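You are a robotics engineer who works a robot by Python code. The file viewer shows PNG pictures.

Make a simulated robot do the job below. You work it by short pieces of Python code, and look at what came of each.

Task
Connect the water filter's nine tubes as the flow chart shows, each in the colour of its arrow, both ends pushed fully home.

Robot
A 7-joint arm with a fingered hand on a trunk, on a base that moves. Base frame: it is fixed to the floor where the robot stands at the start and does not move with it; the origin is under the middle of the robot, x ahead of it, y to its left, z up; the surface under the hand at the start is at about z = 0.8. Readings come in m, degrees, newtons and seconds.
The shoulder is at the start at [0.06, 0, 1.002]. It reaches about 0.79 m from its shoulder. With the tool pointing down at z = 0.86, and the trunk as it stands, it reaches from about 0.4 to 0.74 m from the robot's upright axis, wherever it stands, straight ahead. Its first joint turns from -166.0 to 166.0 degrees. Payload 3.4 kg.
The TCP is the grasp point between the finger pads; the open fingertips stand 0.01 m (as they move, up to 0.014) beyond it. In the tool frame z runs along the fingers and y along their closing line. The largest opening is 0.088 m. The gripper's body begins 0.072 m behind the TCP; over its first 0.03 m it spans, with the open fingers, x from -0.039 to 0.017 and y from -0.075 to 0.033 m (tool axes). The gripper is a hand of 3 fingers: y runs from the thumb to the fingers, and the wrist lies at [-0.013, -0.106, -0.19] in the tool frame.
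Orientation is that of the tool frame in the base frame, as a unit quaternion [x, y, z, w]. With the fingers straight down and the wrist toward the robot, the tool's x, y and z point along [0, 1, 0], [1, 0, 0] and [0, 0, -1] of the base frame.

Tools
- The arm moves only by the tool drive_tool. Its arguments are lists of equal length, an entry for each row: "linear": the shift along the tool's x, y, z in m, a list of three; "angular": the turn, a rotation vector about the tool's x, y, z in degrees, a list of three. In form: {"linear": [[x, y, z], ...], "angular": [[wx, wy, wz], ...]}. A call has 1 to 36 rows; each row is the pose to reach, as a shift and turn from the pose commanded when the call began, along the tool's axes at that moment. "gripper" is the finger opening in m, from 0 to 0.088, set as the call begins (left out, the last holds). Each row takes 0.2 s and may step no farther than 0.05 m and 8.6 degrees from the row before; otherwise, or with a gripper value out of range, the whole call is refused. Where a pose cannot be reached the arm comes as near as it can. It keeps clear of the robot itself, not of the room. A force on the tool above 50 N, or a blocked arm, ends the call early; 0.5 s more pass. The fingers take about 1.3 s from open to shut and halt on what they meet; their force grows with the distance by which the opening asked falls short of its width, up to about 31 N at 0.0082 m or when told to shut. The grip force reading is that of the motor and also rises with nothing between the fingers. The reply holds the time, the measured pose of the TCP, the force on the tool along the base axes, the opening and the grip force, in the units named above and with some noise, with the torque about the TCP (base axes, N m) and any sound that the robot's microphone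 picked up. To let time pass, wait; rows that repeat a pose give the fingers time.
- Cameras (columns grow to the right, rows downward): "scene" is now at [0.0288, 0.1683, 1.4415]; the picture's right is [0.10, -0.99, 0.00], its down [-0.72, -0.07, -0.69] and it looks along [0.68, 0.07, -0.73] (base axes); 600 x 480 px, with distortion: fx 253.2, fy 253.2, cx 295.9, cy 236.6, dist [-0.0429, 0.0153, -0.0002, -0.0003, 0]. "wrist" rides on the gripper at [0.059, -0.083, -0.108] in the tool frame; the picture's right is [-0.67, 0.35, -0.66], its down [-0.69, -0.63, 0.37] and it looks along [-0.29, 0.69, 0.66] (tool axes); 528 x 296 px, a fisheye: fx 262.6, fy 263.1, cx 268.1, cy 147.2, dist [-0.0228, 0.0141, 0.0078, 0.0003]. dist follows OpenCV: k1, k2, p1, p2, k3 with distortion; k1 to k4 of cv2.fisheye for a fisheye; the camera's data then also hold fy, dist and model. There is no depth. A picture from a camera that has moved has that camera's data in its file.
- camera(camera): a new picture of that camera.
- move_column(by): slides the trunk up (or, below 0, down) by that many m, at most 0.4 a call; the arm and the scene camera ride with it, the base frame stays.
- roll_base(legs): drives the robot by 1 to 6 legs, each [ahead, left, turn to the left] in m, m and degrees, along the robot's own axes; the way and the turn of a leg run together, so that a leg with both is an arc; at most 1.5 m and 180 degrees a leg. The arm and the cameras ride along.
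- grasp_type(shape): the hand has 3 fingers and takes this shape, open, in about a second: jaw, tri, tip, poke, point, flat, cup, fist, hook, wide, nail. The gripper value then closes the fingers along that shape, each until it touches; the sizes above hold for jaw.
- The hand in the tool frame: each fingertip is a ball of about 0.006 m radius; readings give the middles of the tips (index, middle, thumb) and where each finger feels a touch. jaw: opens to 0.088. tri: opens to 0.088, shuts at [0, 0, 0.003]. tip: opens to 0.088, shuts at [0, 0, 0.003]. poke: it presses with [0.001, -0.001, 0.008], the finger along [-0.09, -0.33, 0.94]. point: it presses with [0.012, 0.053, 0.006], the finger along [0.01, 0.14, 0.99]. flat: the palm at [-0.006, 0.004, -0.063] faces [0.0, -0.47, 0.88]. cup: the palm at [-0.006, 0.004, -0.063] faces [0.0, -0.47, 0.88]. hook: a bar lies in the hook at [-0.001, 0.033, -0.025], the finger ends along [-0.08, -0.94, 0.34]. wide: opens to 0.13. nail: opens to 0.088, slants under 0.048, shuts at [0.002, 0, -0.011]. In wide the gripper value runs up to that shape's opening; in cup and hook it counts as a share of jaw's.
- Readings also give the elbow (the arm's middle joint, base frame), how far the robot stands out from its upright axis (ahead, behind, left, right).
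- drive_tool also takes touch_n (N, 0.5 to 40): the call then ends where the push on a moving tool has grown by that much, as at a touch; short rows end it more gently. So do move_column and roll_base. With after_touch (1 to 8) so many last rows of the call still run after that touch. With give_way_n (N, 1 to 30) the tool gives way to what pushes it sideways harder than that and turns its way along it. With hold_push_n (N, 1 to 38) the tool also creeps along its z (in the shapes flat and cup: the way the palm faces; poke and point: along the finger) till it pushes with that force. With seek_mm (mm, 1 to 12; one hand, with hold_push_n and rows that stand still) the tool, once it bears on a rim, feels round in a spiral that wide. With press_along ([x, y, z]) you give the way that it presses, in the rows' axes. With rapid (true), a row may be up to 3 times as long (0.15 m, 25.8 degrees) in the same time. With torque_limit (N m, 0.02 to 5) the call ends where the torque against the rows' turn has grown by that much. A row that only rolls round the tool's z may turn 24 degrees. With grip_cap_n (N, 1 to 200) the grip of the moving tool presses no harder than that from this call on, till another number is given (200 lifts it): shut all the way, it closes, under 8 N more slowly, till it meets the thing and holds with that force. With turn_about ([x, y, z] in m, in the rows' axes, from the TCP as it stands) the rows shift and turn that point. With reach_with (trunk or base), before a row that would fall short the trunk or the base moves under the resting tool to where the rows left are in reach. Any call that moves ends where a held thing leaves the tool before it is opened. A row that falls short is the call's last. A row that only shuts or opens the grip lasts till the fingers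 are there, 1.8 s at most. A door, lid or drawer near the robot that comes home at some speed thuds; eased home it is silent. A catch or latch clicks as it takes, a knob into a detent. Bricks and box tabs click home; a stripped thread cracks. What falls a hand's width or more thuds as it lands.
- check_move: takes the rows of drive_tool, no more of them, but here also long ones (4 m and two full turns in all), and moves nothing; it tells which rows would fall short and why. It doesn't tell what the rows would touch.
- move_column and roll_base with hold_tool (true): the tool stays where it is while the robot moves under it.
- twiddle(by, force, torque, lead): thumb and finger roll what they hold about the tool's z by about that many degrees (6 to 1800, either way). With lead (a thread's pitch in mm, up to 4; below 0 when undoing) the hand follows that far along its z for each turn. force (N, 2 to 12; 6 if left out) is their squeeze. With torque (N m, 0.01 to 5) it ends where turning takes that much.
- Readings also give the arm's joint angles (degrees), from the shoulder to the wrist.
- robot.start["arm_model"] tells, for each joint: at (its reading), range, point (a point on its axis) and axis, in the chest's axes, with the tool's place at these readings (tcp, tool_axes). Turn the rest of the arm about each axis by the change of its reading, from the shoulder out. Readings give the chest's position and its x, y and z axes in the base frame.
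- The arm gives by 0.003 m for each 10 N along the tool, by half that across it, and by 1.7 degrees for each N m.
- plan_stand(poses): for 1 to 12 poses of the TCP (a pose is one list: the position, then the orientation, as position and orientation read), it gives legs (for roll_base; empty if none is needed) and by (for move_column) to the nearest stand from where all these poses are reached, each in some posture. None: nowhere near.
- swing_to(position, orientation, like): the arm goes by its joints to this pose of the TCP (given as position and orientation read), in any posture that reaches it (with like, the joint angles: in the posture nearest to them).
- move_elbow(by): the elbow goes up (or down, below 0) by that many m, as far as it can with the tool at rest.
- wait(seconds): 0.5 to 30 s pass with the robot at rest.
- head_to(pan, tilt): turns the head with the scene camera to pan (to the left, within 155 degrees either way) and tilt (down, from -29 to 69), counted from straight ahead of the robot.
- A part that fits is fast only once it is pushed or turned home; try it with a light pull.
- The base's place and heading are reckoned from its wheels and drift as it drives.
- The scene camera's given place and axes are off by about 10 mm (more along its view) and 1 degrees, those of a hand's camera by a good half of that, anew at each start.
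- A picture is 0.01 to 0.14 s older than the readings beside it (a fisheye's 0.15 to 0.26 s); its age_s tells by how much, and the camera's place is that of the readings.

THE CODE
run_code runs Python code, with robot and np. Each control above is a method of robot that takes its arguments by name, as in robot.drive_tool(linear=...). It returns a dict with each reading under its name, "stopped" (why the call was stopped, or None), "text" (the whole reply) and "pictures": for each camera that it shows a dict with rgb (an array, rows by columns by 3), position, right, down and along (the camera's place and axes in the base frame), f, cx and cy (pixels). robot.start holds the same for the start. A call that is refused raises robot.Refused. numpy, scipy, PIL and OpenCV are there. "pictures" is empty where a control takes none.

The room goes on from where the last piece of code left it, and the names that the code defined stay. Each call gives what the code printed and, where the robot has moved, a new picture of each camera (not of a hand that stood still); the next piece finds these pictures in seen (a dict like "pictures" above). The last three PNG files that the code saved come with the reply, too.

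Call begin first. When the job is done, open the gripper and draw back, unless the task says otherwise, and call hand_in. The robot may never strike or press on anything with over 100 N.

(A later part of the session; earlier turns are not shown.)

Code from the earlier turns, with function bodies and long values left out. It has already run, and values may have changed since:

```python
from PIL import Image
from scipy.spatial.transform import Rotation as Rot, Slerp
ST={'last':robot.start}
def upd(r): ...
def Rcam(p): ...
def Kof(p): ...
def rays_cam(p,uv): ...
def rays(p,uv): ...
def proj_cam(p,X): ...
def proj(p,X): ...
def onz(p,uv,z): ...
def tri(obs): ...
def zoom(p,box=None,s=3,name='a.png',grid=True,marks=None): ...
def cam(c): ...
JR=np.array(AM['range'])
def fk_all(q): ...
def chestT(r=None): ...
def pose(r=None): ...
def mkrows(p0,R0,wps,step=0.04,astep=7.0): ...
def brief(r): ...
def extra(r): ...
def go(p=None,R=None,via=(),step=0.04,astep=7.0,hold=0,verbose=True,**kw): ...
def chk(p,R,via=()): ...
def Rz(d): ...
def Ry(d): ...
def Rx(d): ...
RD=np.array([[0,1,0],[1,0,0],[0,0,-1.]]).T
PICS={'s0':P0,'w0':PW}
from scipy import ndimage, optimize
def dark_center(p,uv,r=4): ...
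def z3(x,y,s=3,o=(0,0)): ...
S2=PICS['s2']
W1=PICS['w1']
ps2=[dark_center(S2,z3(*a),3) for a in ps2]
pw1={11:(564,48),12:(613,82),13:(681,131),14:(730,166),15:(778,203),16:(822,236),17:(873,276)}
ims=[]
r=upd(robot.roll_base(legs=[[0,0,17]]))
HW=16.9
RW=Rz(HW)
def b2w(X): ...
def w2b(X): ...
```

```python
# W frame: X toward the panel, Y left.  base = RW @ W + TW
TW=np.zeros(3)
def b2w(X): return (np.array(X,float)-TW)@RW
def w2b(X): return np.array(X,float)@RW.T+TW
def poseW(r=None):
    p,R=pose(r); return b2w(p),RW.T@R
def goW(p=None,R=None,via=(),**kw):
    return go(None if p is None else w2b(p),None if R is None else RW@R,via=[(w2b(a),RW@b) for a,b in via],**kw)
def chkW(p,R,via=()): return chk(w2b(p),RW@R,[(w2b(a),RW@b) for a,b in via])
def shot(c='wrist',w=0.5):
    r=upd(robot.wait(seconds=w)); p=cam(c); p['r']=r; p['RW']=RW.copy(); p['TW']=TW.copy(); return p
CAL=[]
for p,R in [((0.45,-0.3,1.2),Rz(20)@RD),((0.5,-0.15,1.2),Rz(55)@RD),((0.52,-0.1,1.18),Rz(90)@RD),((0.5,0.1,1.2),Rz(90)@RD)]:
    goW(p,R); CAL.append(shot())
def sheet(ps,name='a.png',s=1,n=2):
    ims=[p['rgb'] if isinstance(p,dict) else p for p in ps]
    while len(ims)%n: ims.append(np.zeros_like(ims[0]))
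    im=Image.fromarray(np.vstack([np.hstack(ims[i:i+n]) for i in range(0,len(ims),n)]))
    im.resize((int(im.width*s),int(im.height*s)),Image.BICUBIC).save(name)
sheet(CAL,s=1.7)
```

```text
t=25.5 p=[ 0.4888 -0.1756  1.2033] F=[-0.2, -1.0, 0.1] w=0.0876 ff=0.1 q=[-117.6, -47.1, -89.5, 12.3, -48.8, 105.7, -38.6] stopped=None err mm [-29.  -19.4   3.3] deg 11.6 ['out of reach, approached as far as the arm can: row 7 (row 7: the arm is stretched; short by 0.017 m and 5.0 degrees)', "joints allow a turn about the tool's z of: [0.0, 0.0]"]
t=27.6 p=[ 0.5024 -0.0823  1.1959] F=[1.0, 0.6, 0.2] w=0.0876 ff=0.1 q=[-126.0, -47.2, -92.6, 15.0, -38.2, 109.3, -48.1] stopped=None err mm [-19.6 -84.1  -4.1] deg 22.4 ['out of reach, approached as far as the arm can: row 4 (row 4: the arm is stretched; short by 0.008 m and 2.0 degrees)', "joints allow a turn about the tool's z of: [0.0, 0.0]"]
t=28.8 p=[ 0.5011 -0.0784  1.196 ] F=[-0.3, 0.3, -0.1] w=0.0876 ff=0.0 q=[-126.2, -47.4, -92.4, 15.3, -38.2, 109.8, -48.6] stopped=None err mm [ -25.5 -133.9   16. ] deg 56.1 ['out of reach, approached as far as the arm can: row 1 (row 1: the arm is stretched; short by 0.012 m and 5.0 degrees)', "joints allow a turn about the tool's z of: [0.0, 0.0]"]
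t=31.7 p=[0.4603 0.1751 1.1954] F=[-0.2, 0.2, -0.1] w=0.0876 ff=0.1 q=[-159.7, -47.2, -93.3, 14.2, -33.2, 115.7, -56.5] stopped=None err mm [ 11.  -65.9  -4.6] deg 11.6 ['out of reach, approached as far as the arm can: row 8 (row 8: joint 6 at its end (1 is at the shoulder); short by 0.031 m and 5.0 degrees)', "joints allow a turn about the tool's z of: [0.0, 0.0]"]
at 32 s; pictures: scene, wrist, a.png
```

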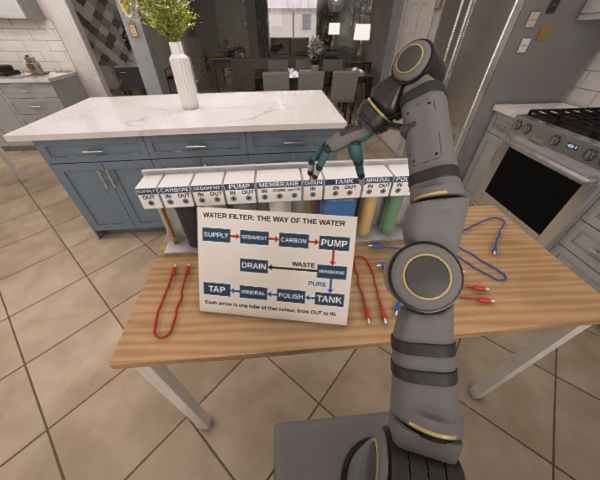

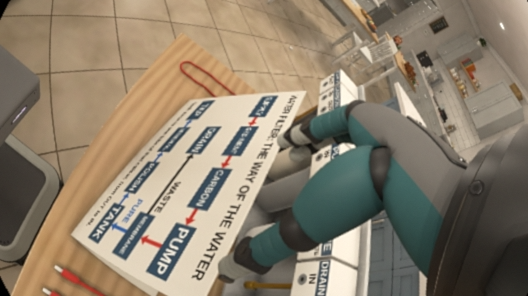

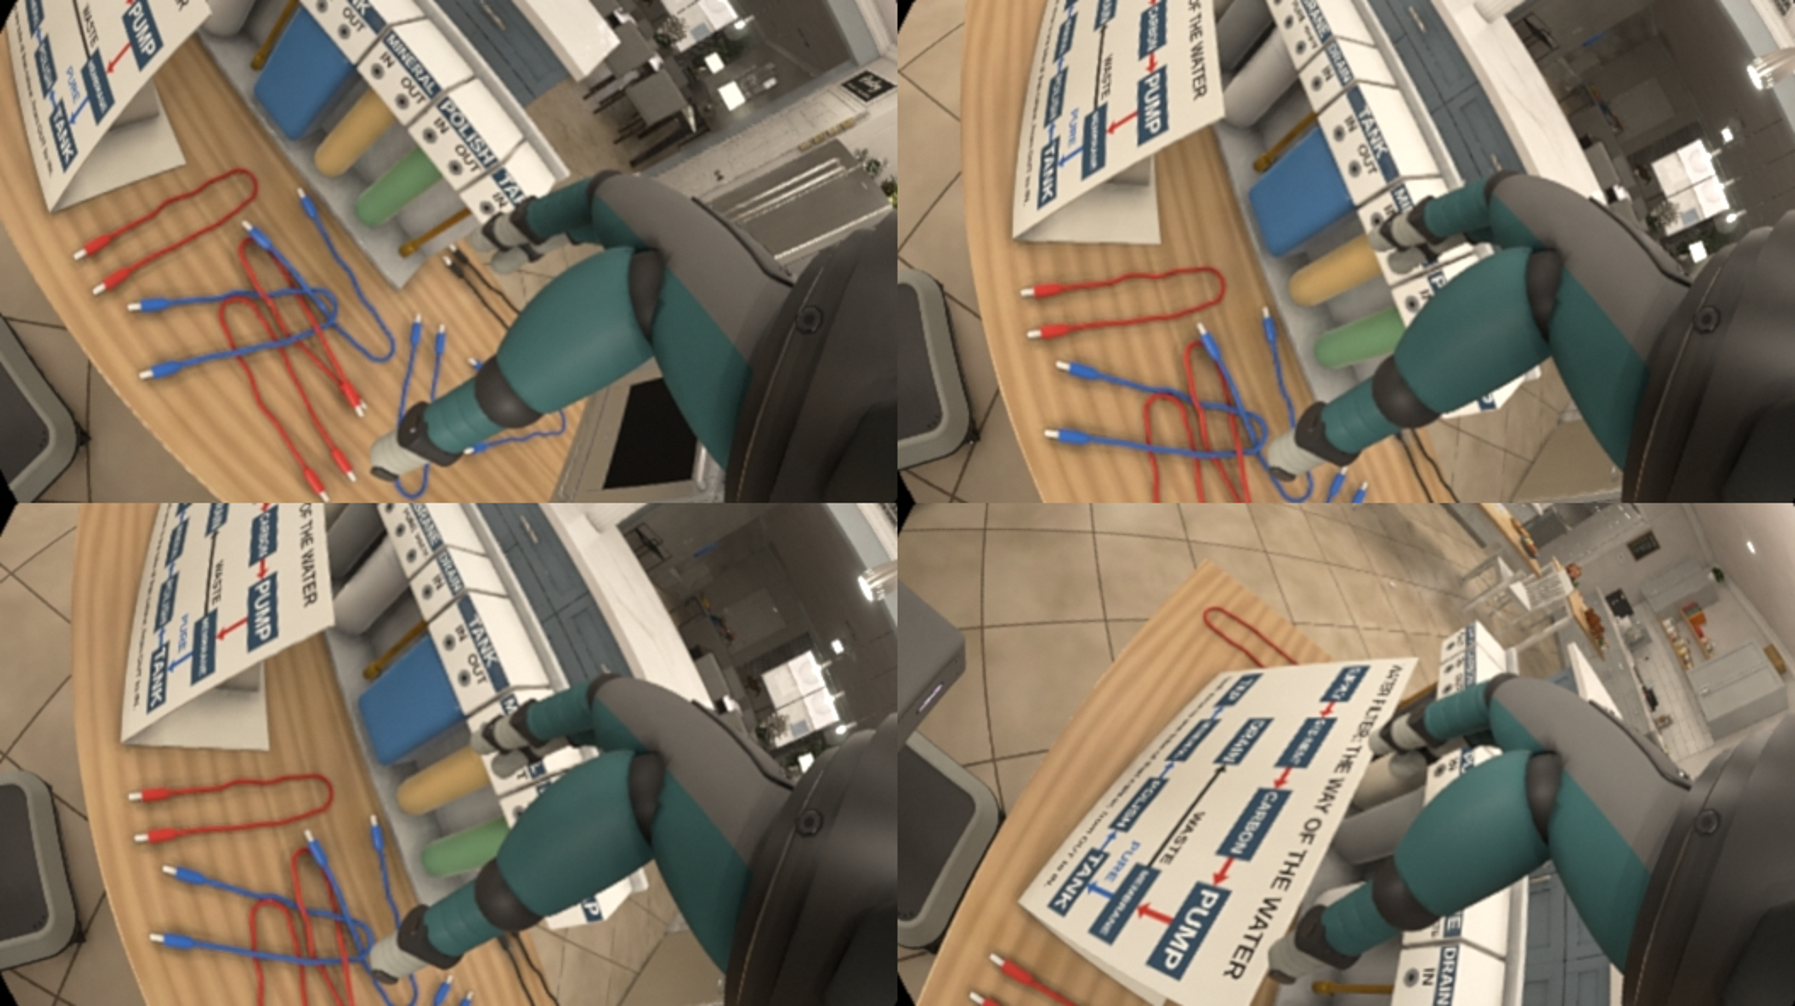

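```python
def ik(Tc,qi,n=100,wnull=0.0):
    q=np.array(qi,float)
    for it in range(n):
        T,pts,axs=fk_all(q)
        e=np.r_[Tc[:3,3]-T[:3,3],0.3*Rot.from_matrix(Tc[:3,:3]@T[:3,:3].T).as_rotvec()]
        J=np.vstack([np.cross(axs,T[:3,3]-pts).T,0.3*axs.T])
        Ji=J.T@np.linalg.inv(J@J.T+1e-4*np.eye(6))
        dq=Ji@e
        if wnull and it<n-15:
            x=(q-JR.mean(1))/(JR[:,1]-JR[:,0])*2
            dq+= (np.eye(7)-Ji@J)@(-wnull*x**5)
        m=np.abs(dq).max()
        if m>0.3: dq*=0.3/m
        q=np.clip(q+np.degrees(dq),JR[:,0],JR[:,1])
        if np.linalg.norm(e)<1e-4 and (not wnull or it>=n-15): break
    return q,np.linalg.norm(e)
def Tof(p,R):
    T=np.eye(4);T[:3,:3]=R;T[:3,3]=p;return T
def standT(x,y,h,z): return Tof([x,y,z],Rz(h))
def chestW():
    T=chestT(); return Tof(b2w(T[:3,3]),RW.T@T[:3,:3])
def margin(q): return np.min(np.minimum(q-JR[:,0],JR[:,1]-q))
print(chestW())
r=upd(robot.move_column(by=0.1,hold_tool=True)); print(r['text'])
```

```text
[[ 1.     -0.0025 -0.0001 -0.0012]
 [ 0.0025  1.      0.0004 -0.0006]
 [ 0.0001 -0.0004  1.      1.0013]
 [ 0.      0.      0.      1.    ]]
time: 34.3
position: [0.4608, 0.1755, 1.1949]
orientation: [-0.046, 0.999, -0.001, 0.003]
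wrist_force: [-0.4, 0.2, -0.4]
ft_torque: [0.0, 0.02, -0.02]
width: 0.0876
finger_force: 0.0
shape: jaw
fingertips: [[0.0052, 0.0497, 0.0014], [-0.0086, 0.0493, 0.0023], [0.0002, -0.0505, 0.001]]
joint angles: [-124.6, -51.4, -83.6, 67.5, -24.5, 87.1, -53.6]
elbow: [0.2362, -0.0791, 1.2676]
trunk travel left (down, up): [-0.575, 0.015]
robot x, y, heading: [-0.0012, 0.0051, 17.1]
stands out: [0.539, 0.28, 0.281, 0.281]
chest position: [-0.0001, 0.0005, 1.1026]
chest axes: [[0.9561, 0.2931, 0.0002], [-0.2931, 0.9561, -0.0002], [-0.0002, 0.0002, 1.0]]
head pan, tilt: [-5.0, 42.0]
at 34 s; pictures: scene, wrist
```

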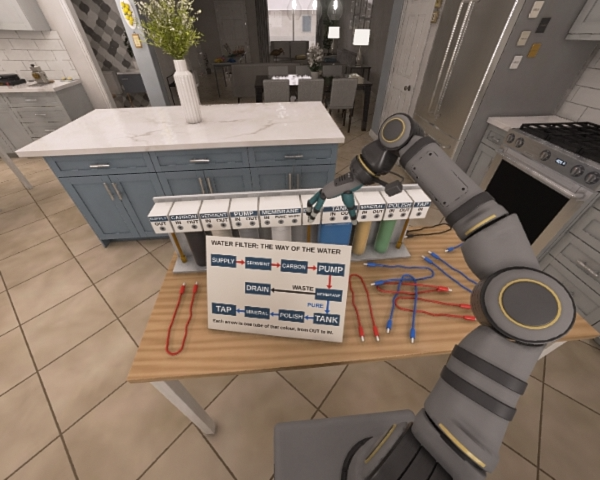

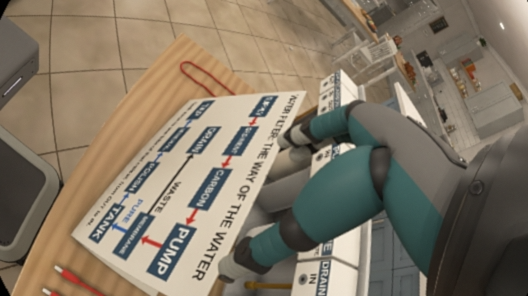

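```python
def Rg(yaw,tilt=0,roll=0):
    # plug tip direction at yaw (deg, W frame), lying along tool -x when tilt=0; fingers lean toward the tip by tilt
    return Rz(yaw)@Rx(roll)@Ry(-tilt)@Rz(90)@RD
print(Rg(0,30))
def okW(p,R,via=(),verbose=True):
    p0,R0=pose(); lin,ang=mkrows(p0,R0,[(w2b(a),RW@b) for a,b in list(via)+[(p,R)]],0.1,20)
    t=robot.check_move(linear=lin,angular=ang)['text']
    ok=t.startswith('every row is in reach')
    if not ok and verbose: print('NOT OK',p,t)
    return ok
def sgo(p,R,via=(),**kw):
    if not okW(p,R,via): raise RuntimeError('unreachable')
    return goW(p,R,via,**kw)
CAL.append(shot())
n0=len(CAL)
for p,R in [((0.55,0.05,1.19),Rg(0,30)),((0.55,0.25,1.19),Rg(0,40)),((0.55,0.35,1.19),Rg(-25,30)),((0.52,0.2,1.19),Rg(-55,15)),((0.55,0.0,1.19),Rg(-55,15)),((0.55,-0.15,1.19),Rg(-30,30))]:
    if okW(p,R): goW(p,R); CAL.append(shot())
sheet(CAL[n0:],s=1.7)
```

```text
[[-0.866  0.     0.5  ]
 [ 0.     1.     0.   ]
 [-0.5    0.    -0.866]]
t=36.7 p=[0.5102 0.2064 1.1885] F=[-0.6, -0.2, -0.1] w=0.0876 ff=0.2 q=[-118.6, -55.5, -77.3, 80.2, -34.4, 65.0, -74.3] stopped=None err mm [-1.5 -1.3 -1.5] deg 0.3 ["joints allow a turn about the tool's z of: [70.0, -70.0]"]
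t=38.9 p=[0.455  0.3987 1.1912] F=[0.1, 0.1, -0.4] w=0.0876 ff=0.0 q=[-143.9, -42.3, -90.3, 83.1, -41.6, 42.9, -55.4] stopped=None err mm [ 1.4 -0.4  1.2] deg 0.4 ["joints allow a turn about the tool's z of: [40.0, -30.0]"]
NOT OK (0.55, 0.35, 1.19) would fall short: row 2 (row 2: joint 1 at its end (1 is at the shoulder); short by 0.042 m and 12.0 degrees; another posture of the arm reaches the last pose; with reach_with the robot looks for a place from which the rows are in reach)
fingertips at the last pose, as now bent (base frame): [[0.428, 0.544, 1.187], [0.441, 0.543, 1.193], [0.417, 0.446, 1.19]]
t=41.7 p=[0.4393 0.3445 1.1889] F=[0.4, 0.1, -0.1] w=0.0876 ff=0.2 q=[-151.6, -20.6, -110.6, 82.3, -37.8, 54.3, 6.2] stopped=None err mm [-0.1  2.  -1.1] deg 0.5 ["joints allow a turn about the tool's z of: [40.0, -50.0]"]
t=44.0 p=[0.5223 0.1568 1.1918] F=[-0.5, -0.2, 0.5] w=0.0876 ff=0.1 q=[-112.6, -25.9, -96.4, 84.2, -24.6, 53.0, -25.9] stopped=None err mm [-3.9 -3.1  1.8] deg 0.2 ["joints allow a turn about the tool's z of: [120.0, -60.0]"]
t=46.1 p=[0.5742 0.0184 1.1901] F=[-0.1, -0.3, 0.7] w=0.0876 ff=0.2 q=[-100.6, -48.5, -86.9, 75.6, -29.1, 59.9, -72.1] stopped=None err mm [4.3 2.  0.1] deg 0.3 ["joints allow a turn about the tool's z of: [70.0, -50.0]"]
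at 47 s; pictures: scene, wrist, a.png
```

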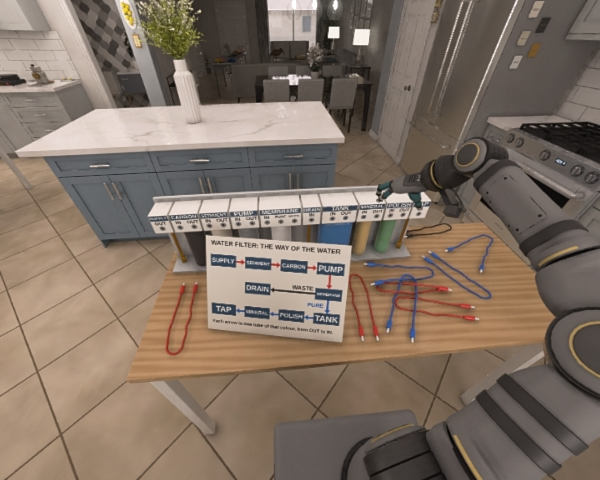

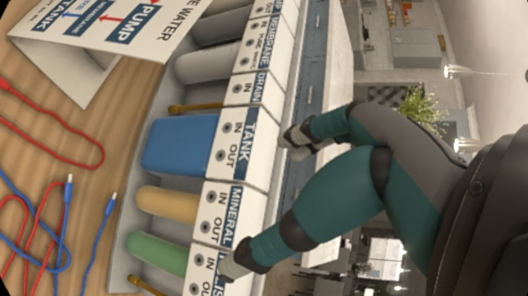

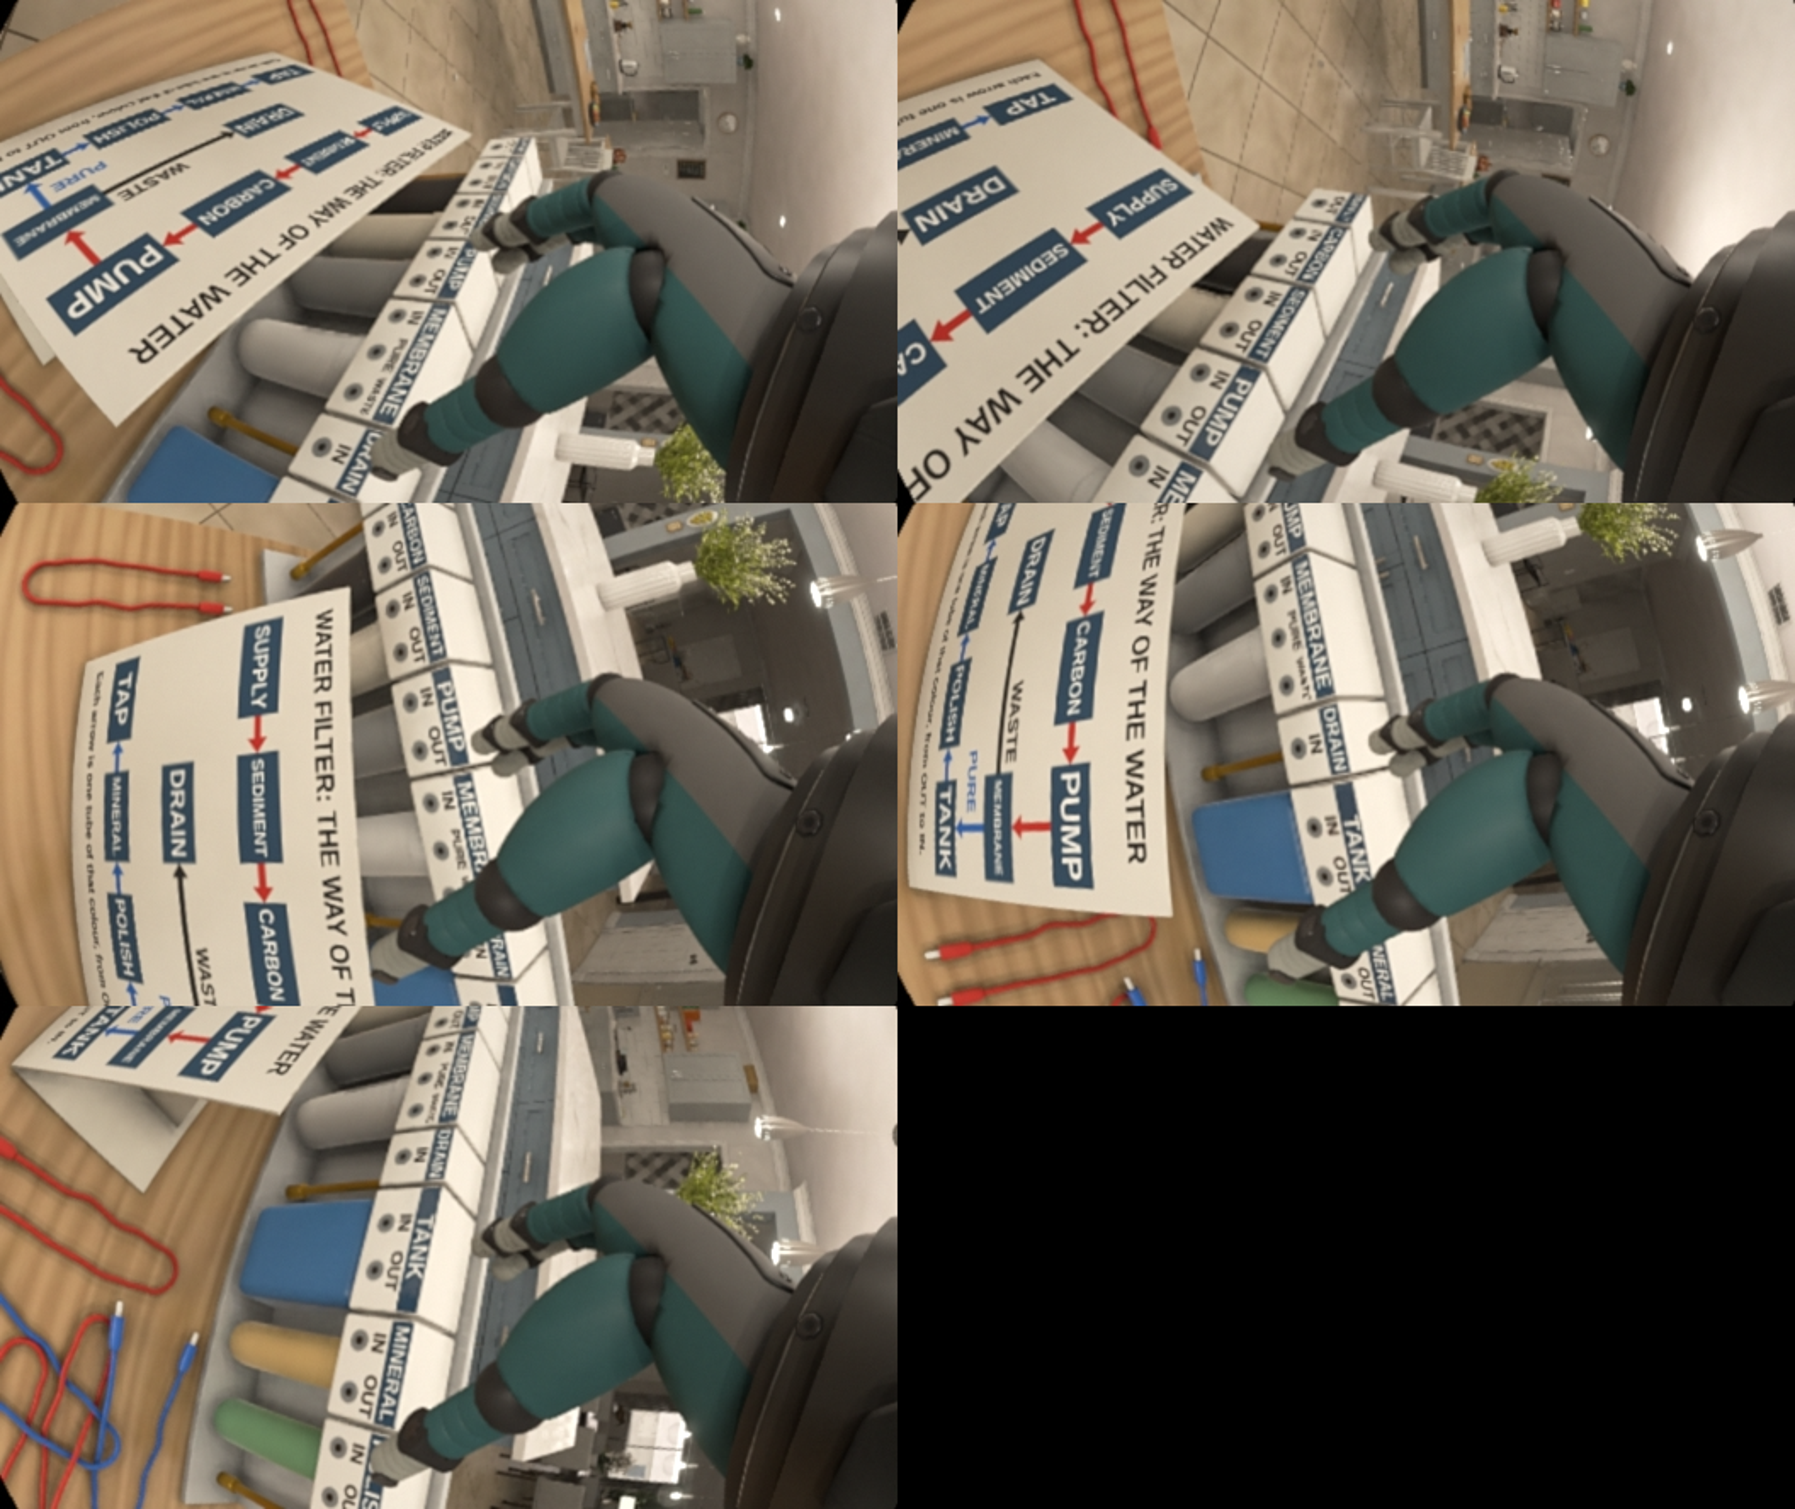

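```python
def tl(x,y,i,j): return ((x+.5)/1.7-.5-528*i,(y+.5)/1.7-.5-296*j)
man={n0:(0,0,{10:(326,445),9:(353,392),8:(376,351),7:(398,316),6:(418,281),5:(435,253),4:(450,225),3:(464,203),'TL':(470,132),'TR':(116,425),'BL':(273,54)}),
n0+1:(1,0,{7:(1138,465),6:(1171,415),5:(1201,372),4:(1229,329),3:(1254,294),2:(1277,261),1:(1297,233),0:(1317,203),'TL':(1257,227),'BL':(1040,60)}),
n0+2:(0,1,{1:(377,522),2:(382,558),3:(391,603),4:(400,652),5:(410,702),6:(420,750),7:(431,803),8:(441,850),'TL':(349,589),'BL':(87,661)}),
n0+3:(1,1,{6:(1265,550),7:(1271,594),8:(1279,638),9:(1287,685),10:(1299,749),11:(1315,828),12:(1325,876),14:(1348,980),'TR':(1171,915),'BR':(909,886)}),
n0+4:(0,2,{7:(433,1049),8:(425,1078),9:(416,1111),10:(403,1156),11:(386,1223),12:(374,1269),13:(359,1340),14:(349,1391),15:(339,1447),'TR':(281,1114),'BR':(14,1066),'FR':(144,1192)}),
0:(0,0,{12:(344,31),13:(378,70),14:(403,101),15:(431,134),16:(456,167),17:(486,207),'BR':(52,208),'FR':(184,163)}),
1:(1,0,{10:(1316,79),11:(1338,133),12:(1354,169),13:(1376,221),15:(1411,303),'TR':(1224,118),'BR':(1014,237),'FR':(1160,243)}),
3:(1,1,{'TL':(1417,658),'BR':(1019,902),10:(1412,977)})}
OBS=[]
for k,(i,j,d) in man.items():
    for nm,a in d.items():
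        uv=tl(*a,i,j)
        if isinstance(nm,int): uv=dark_center(CAL[k],uv,3.5)
        if uv is not None: OBS.append((k,nm,np.array(uv)))
HE=np.zeros(6)  # correction in camera frame: t, rotvec
def camW(p,he=None):
    if he is None: he=HE if p['model']=='fisheye' else HS
    R=Rcam(p); q=dict(p)
    pos=p['position']+R@he[:3]; R=R@Rot.from_rotvec(he[3:]).as_matrix()
    rw,tw=p.get('RW',RW),p.get('TW',TW)
    q['position']=(pos-tw)@rw; R=rw.T@R
    q['right'],q['down'],q['along']=R.T
    return q
HS=np.zeros(6)
PY0=b2w(onz(S2,ps2,1.03))[:,1]
corn=['TL','TR','BL','BR','FR']
def unpack(x):
    he=x[:6]; X,Z,sl=x[6:9]; ys=x[9:27]
    L={i:np.array([X+sl*ys[i],ys[i],Z]) for i in range(18)}
    for n,c in enumerate(corn): L[c]=x[27+3*n:30+3*n]
    return he,L
def res(x):
    he,L=unpack(x); cs={k:camW(CAL[k],he) for k in man}
    r=[(proj(cs[k],L[nm])[0]-uv)*(1 if isinstance(nm,int) else .4) for k,nm,uv in OBS]
    ys=x[9:27]
    return np.r_[np.concatenate(r),he[:3]/0.02,(np.diff(ys)-np.diff(PY0))/0.002]
x0=np.r_[np.zeros(6),0.688,1.03,0,PY0,[0.62,0.38,1.05,0.54,-0.05,1.05,0.48,0.42,0.76,0.39,-0.02,0.76,0.55,-0.05,0.76]]
sol=optimize.least_squares(res,x0,loss='soft_l1'); he,L=unpack(sol.x)
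print(he[:3],np.degrees(he[3:]),np.std(sol.fun))
for k in L: print(k,L[k])
for k in man: print(k,np.round([sol.fun[2*i:2*i+2] for i,o in enumerate(OBS) if o[0]==k and isinstance(o[1],int)],1).tolist())
```

```text
[-0.0022  0.0017 -0.0102] [ 0.2883  0.1384 -0.1717] 0.33479036865087025
0 [0.7152 0.5409 1.0231]
1 [0.7159 0.484  1.0231]
2 [0.7164 0.4382 1.0231]
3 [0.717  0.3881 1.0231]
4 [0.7176 0.3423 1.0231]
5 [0.7182 0.2924 1.0231]
6 [0.7187 0.2462 1.0231]
7 [0.7193 0.1962 1.0231]
8 [0.7199 0.15   1.0231]
9 [0.7204 0.1037 1.0231]
10 [0.7211 0.0457 1.0231]
11 [ 0.722  -0.0263  1.0231]
12 [ 0.7226 -0.0723  1.0231]
13 [ 0.7233 -0.1362  1.0231]
14 [ 0.7239 -0.1822  1.0231]
15 [ 0.7245 -0.2322  1.0231]
16 [ 0.725  -0.278   1.0231]
17 [ 0.7257 -0.3351  1.0231]
TL [0.6151 0.3674 1.0672]
TR [ 0.5409 -0.0424  1.0639]
BL [0.4722 0.4003 0.8058]
BR [ 0.3954 -0.0136  0.807 ]
FR [ 0.5882 -0.0431  0.7862]
5 [[0.1, 0.3], [0.2, 0.3], [0.1, 0.2], [0.1, 0.0], [0.1, 0.2], [-0.0, 0.2], [0.0, 0.2], [-0.1, 0.3]]
6 [[0.1, 0.2], [0.2, 0.1], [0.3, -0.0], [0.3, -0.0], [0.2, -0.0], [0.2, -0.1], [0.0, 0.1], [-0.2, 0.4]]
7 [[-0.3, 0.2], [-0.3, 0.2], [-0.2, 0.2], [-0.4, 0.2], [-0.5, 0.2], [-0.3, 0.3], [-0.4, 0.4], [-0.4, 0.5]]
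8 [[0.2, -0.3], [0.2, -0.3], [0.3, -0.3], [0.3, -0.1], [0.3, -0.0], [0.3, -0.1], [0.3, 0.0], [0.4, -0.0]]
9 [[-0.1, -0.3], [-0.1, -0.3], [-0.2, -0.2], [-0.2, -0.2], [-0.2, -0.3], [-0.3, -0.3], [-0.4, -0.4], [-0.4, -0.3], [-0.4, -0.2]]
0 [[0.4, 0.1], [0.3, 0.1], [0.2, 0.1], [0.2, 0.1], [0.0, -0.0], [-0.3, -0.4]]
1 [[0.1, 0.0], [0.2, -0.0], [0.2, -0.0], [0.1, -0.1], [0.2, -0.3]]
3 [[-1.1, -0.2]]
at 47 s; pictures: none, as the robot has not moved
```

```python
HE=he.copy(); LM=L
c0=camW(CAL[0]); c1=camW(CAL[1]); c2=camW(CAL[n0+3])
for nm,a,b in [('redB1',(80,256),(1026,293)),('redB2',(98,291),(1032,335)),('blueA1',(133,306),(1061,366)),('blueA2',(145,376),(1050,433)),('blueB1',(248,226),(1202,328)),('blueB2',(301,192),(1267,312))]:
    print(nm,*tri([(c0,tl(*a,0,0)),(c1,tl(*b,1,0))]))
sgo((0.45,-0.25,1.1),Rg(-60,0)); CAL.append(shot())
sgo((0.45,-0.22,0.93),Rg(-60,0)); CAL.append(shot())
upd(robot.head_to(pan=-30,tilt=50)); s=shot('scene')
zoom(CAL[-1],s=3,name='a.png'); zoom(s,(150,80,500,400),s=4,name='b.png')
```

```text
redB1 [ 0.3976 -0.0762  0.7933] [array([-0.2198, -0.0202]), array([0.2054, 0.111 ])]
redB2 [ 0.3919 -0.1246  0.8001] [array([-0.0685, -0.0018]), array([0.0663, 0.0305])]
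blueA1 [ 0.4113 -0.1673  0.8236] [array([-0.0167,  0.0005]), array([0.0168, 0.0064])]
blueA2 [ 0.379  -0.2289  0.7801] [array([-0.015 ,  0.0012]), array([0.0154, 0.0052])]
blueB1 [ 0.6058 -0.1668  0.7926] [array([-0.1619,  0.0223]), array([0.1686, 0.0371])]
blueB2 [ 0.6956 -0.1732  0.8139] [array([ 0.2643, -0.0687]), array([-0.2845, -0.0215])]
t=48.5 p=[ 0.4999 -0.1101  1.099 ] F=[0.3, 0.3, 0.3] w=0.0876 ff=0.1 q=[-83.6, -50.5, -95.8, 82.5, -21.8, 65.7, -52.1] stopped=None err mm [-3.3 -1.7 -1. ] deg 0.3 ["joints allow a turn about the tool's z of: [180.0, -50.0]"]
t=50.6 p=[ 0.4954 -0.0764  0.9277] F=[-0.2, -0.3, 0.1] w=0.0876 ff=0.1 q=[-85.9, -60.3, -109.2, 101.0, -31.4, 40.3, -52.2] stopped=None err mm [ 0.9  3.3 -2.3] deg 0.4 ["joints allow a turn about the tool's z of: [50.0, -130.0]"]
at 53 s; pictures: scene, wrist, a.png, b.png
```

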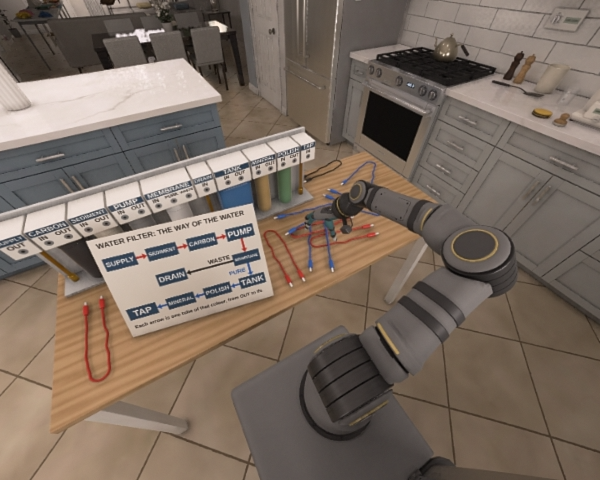

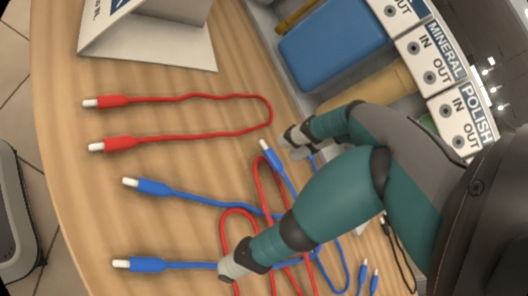

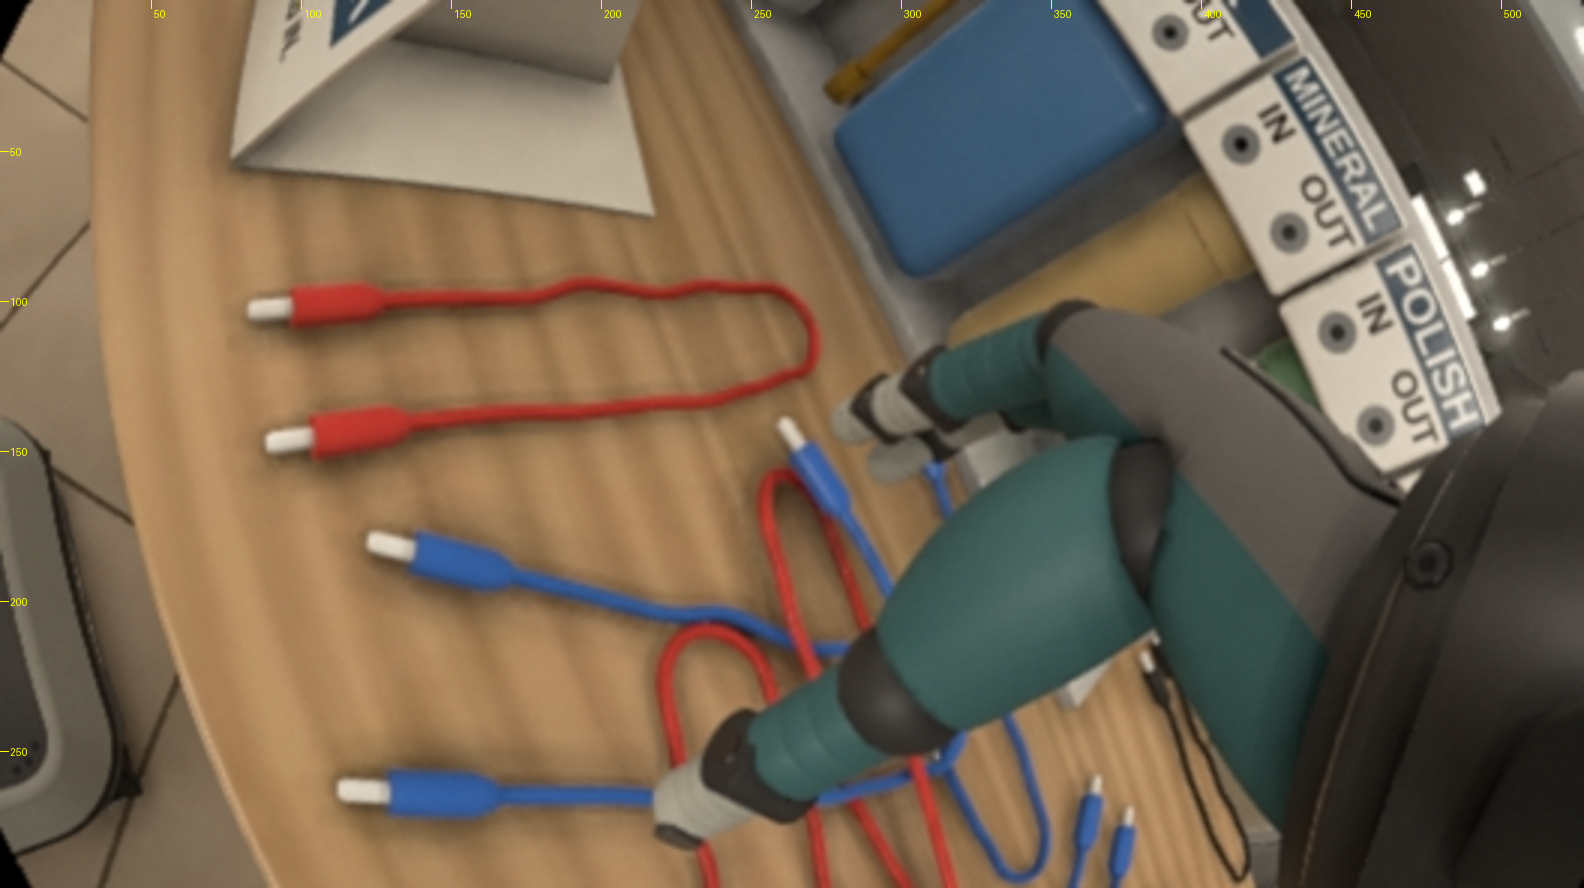

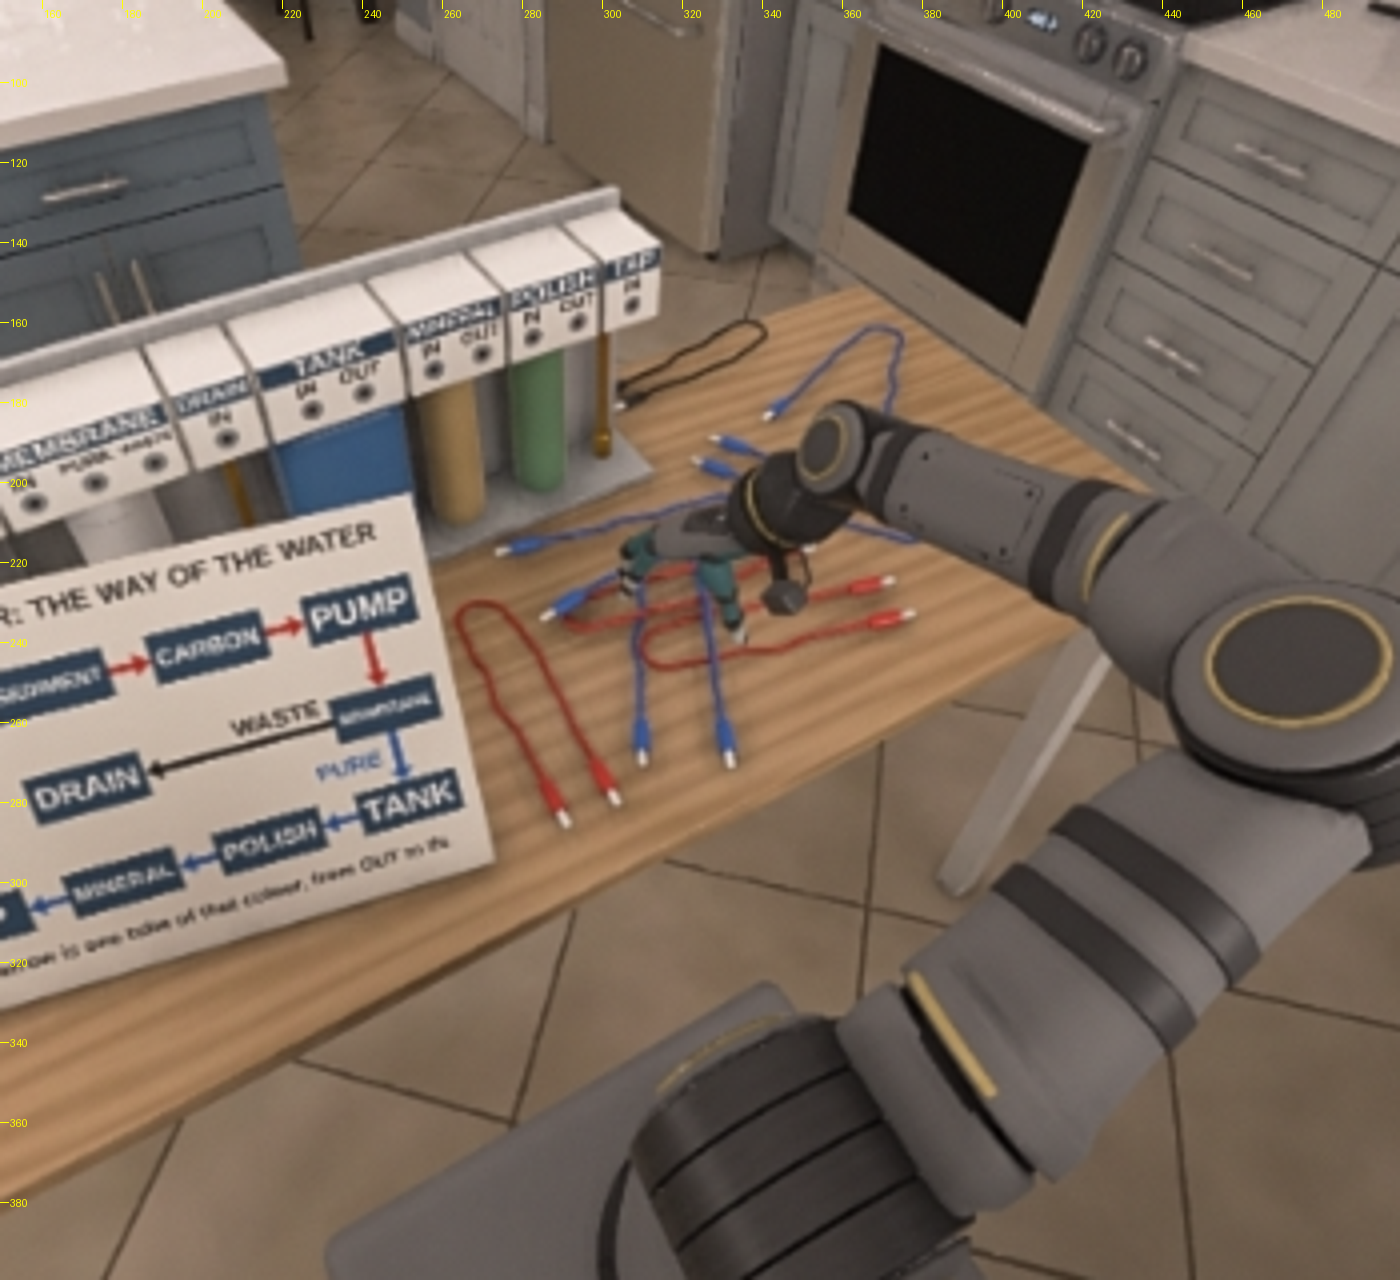

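```python
sgo((0.40,-0.21,0.87),Rg(-60,0)); CAL.append(shot()); A=CAL[-1]
sgo((0.40,-0.21,0.87),Rg(-100,0)); CAL.append(shot()); B=CAL[-1]
sgo((0.38,-0.32,0.85),Rg(-90,0)); CAL.append(shot()); C=CAL[-1]
sheet([A,B,C],s=1.8)
```

```text
t=53.9 p=[ 0.4438 -0.0867  0.8725] F=[-0.5, -0.4, 0.8] w=0.0876 ff=0.1 q=[-78.0, -62.4, -113.6, 112.0, -33.9, 32.3, -57.5] stopped=None err mm [ 0.  -2.1  2.5] deg 0.2 ["joints allow a turn about the tool's z of: [50.0, -150.0]"]
t=56.2 p=[ 0.4458 -0.0845  0.8687] F=[0.2, -0.3, 0.2] w=0.0876 ff=0.1 q=[-99.5, -32.9, -138.7, 128.2, -19.1, -4.3, -20.0] stopped=None err mm [ 2.   0.1 -1.3] deg 0.3 ["joints allow a turn about the tool's z of: [0.0, -190.0]"]
t=58.6 p=[ 0.4556 -0.1943  0.8486] F=[0.1, 0.3, 0.0] w=0.0876 ff=0.1 q=[-76.9, -59.5, -124.5, 106.3, -34.2, 18.6, -40.5] stopped=None err mm [-1.   1.4 -1.4] deg 0.2 ["joints allow a turn about the tool's z of: [20.0, -150.0]"]
at 59 s; pictures: scene, wrist, a.png
```

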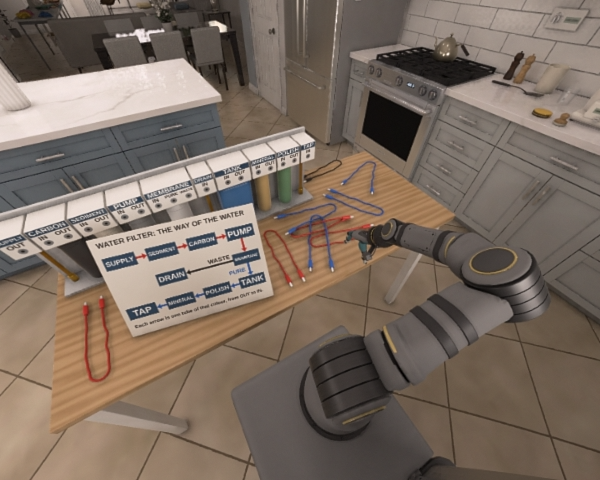

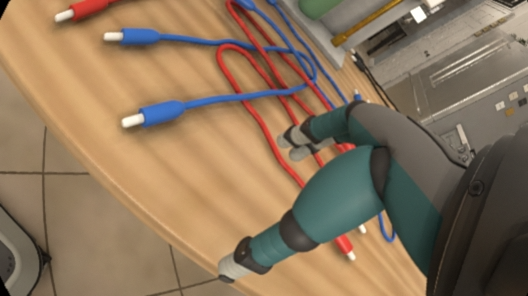

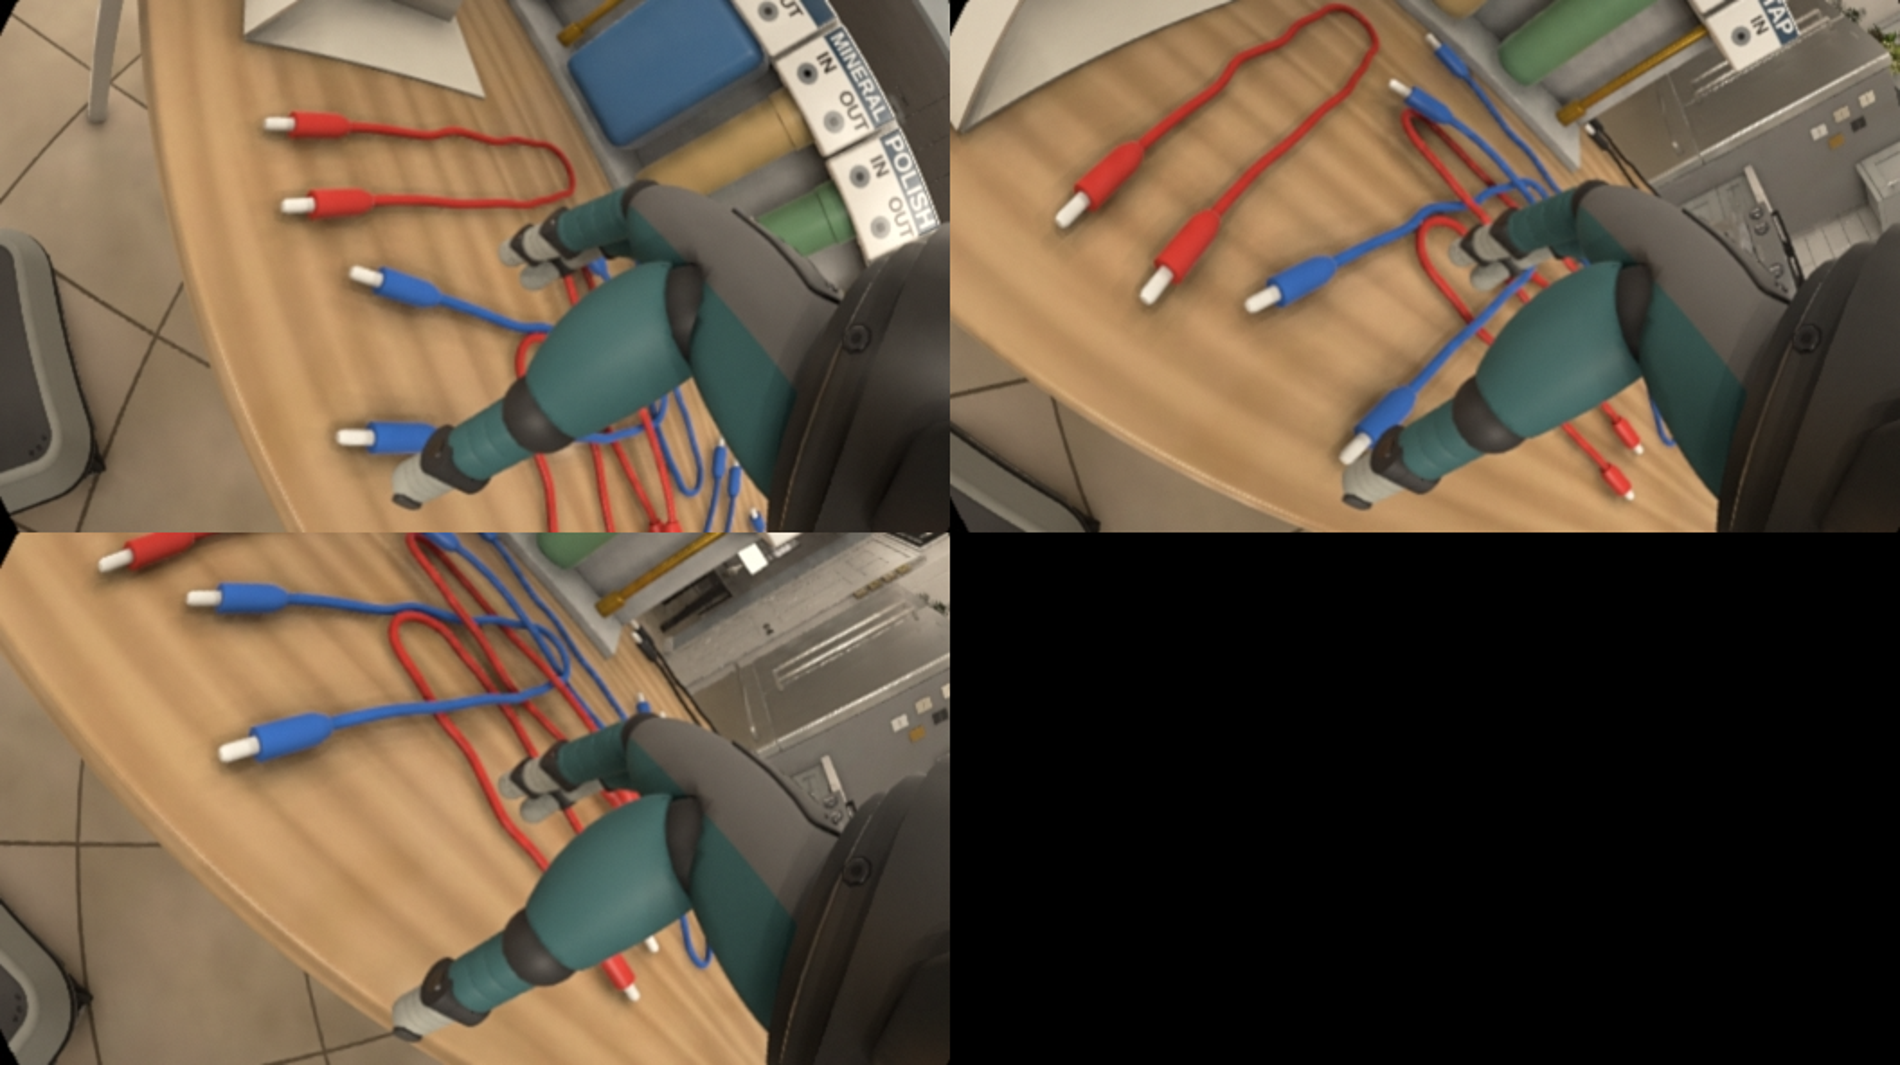

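```python
r=goW((0.40,-0.32,0.835),Rg(-70,0),gripper=0.0,hold=4); print(r['fingertips'])
SH0=shot()
r=goW((0.40,-0.32,0.785),Rg(-70,0),step=0.004,touch_n=2.5); print(r['text'])
r=upd(robot.wait(seconds=0.6)); print(brief(r),poseW()[0])
zoom(SH0,(150,100,400,296),s=6,name='a.png',marks=proj(camW(SH0),poseW(SH0['r'])[0]+np.array(SH0['r']['fingertips'])@poseW(SH0['r'])[1].T))
```

```text
t=61.0 p=[ 0.4742 -0.1912  0.838 ] F=[-0.6, 0.5, -0.2] w=0.0337 ff=0.1 q=[-79.2, -74.1, -117.3, 91.7, -36.9, 37.8, -60.7] stopped=None err mm [-1.6 -1.3  3. ] deg 0.3 ['mean force: [-0.06, -0.01, -0.22]', "joints allow a turn about the tool's z of: [40.0, -80.0]"]
[[0.0054, 0.0201, 0.003], [-0.0094, 0.0236, 0.0033], [-0.0006, -0.0248, 0.002]]
t=64.5 p=[ 0.476  -0.1893  0.808 ] F=[0.6, 0.2, 1.4] w=0.0000 ff=31.1 q=[-81.1, -77.7, -119.6, 89.6, -38.5, 36.0, -62.0] stopped=stopped in row 10: the force on the tool changed by as much as was asked; the commanded pose now lies on the row's line, as far along as the tool got err mm [ 0.2  0.6 23. ] deg 0.3 ["joints allow a turn about the tool's z of: [30.0, -70.0]", "stopped in row 10: the force on the tool changed by as much as was asked; the commanded pose now lies on the row's line, as far along as the tool got"]
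time: 64.5
position: [0.476, -0.1893, 0.808]
orientation: [0.445, 0.896, -0.001, 0.001]
wrist_force: [0.6, 0.2, 1.4]
ft_torque: [0.02, -0.01, -0.01]
width: 0.0
finger_force: 31.1
shape: jaw
fingertips: [[0.005, -0.002, 0.0017], [-0.0096, -0.0011, 0.0027], [-0.0013, 0.002, -0.0001]]
joint angles: [-81.1, -77.7, -119.6, 89.6, -38.5, 36.0, -62.0]
elbow: [0.1232, -0.2333, 1.1379]
joints allow a turn about the tool's z of: [30.0, -70.0]
trunk travel left (down, up): [-0.574, 0.016]
robot x, y, heading: [-0.0012, 0.0051, 17.1]
stands out: [0.44, 0.28, 0.281, 0.425]
chest position: [-0.0009, -0.0001, 1.1018]
chest axes: [[0.9561, 0.2931, 0.0006], [-0.2931, 0.9561, 0.0003], [-0.0005, -0.0004, 1.0]]
head pan, tilt: [-30.0, 50.0]
stopped in row 10: the force on the tool changed by as much as was asked; the commanded pose now lies on the row's line, as far along as the tool got
t=65.0 p=[ 0.4759 -0.1894  0.808 ] F=[0.6, 1.1, 1.1] w=0.0000 ff=30.8 q=[-81.1, -77.7, -119.6, 89.6, -38.6, 36.0, -62.0] stopped=None [ 0.4003 -0.3196  0.808 ]
at 65 s; pictures: scene, wrist, a.png
```

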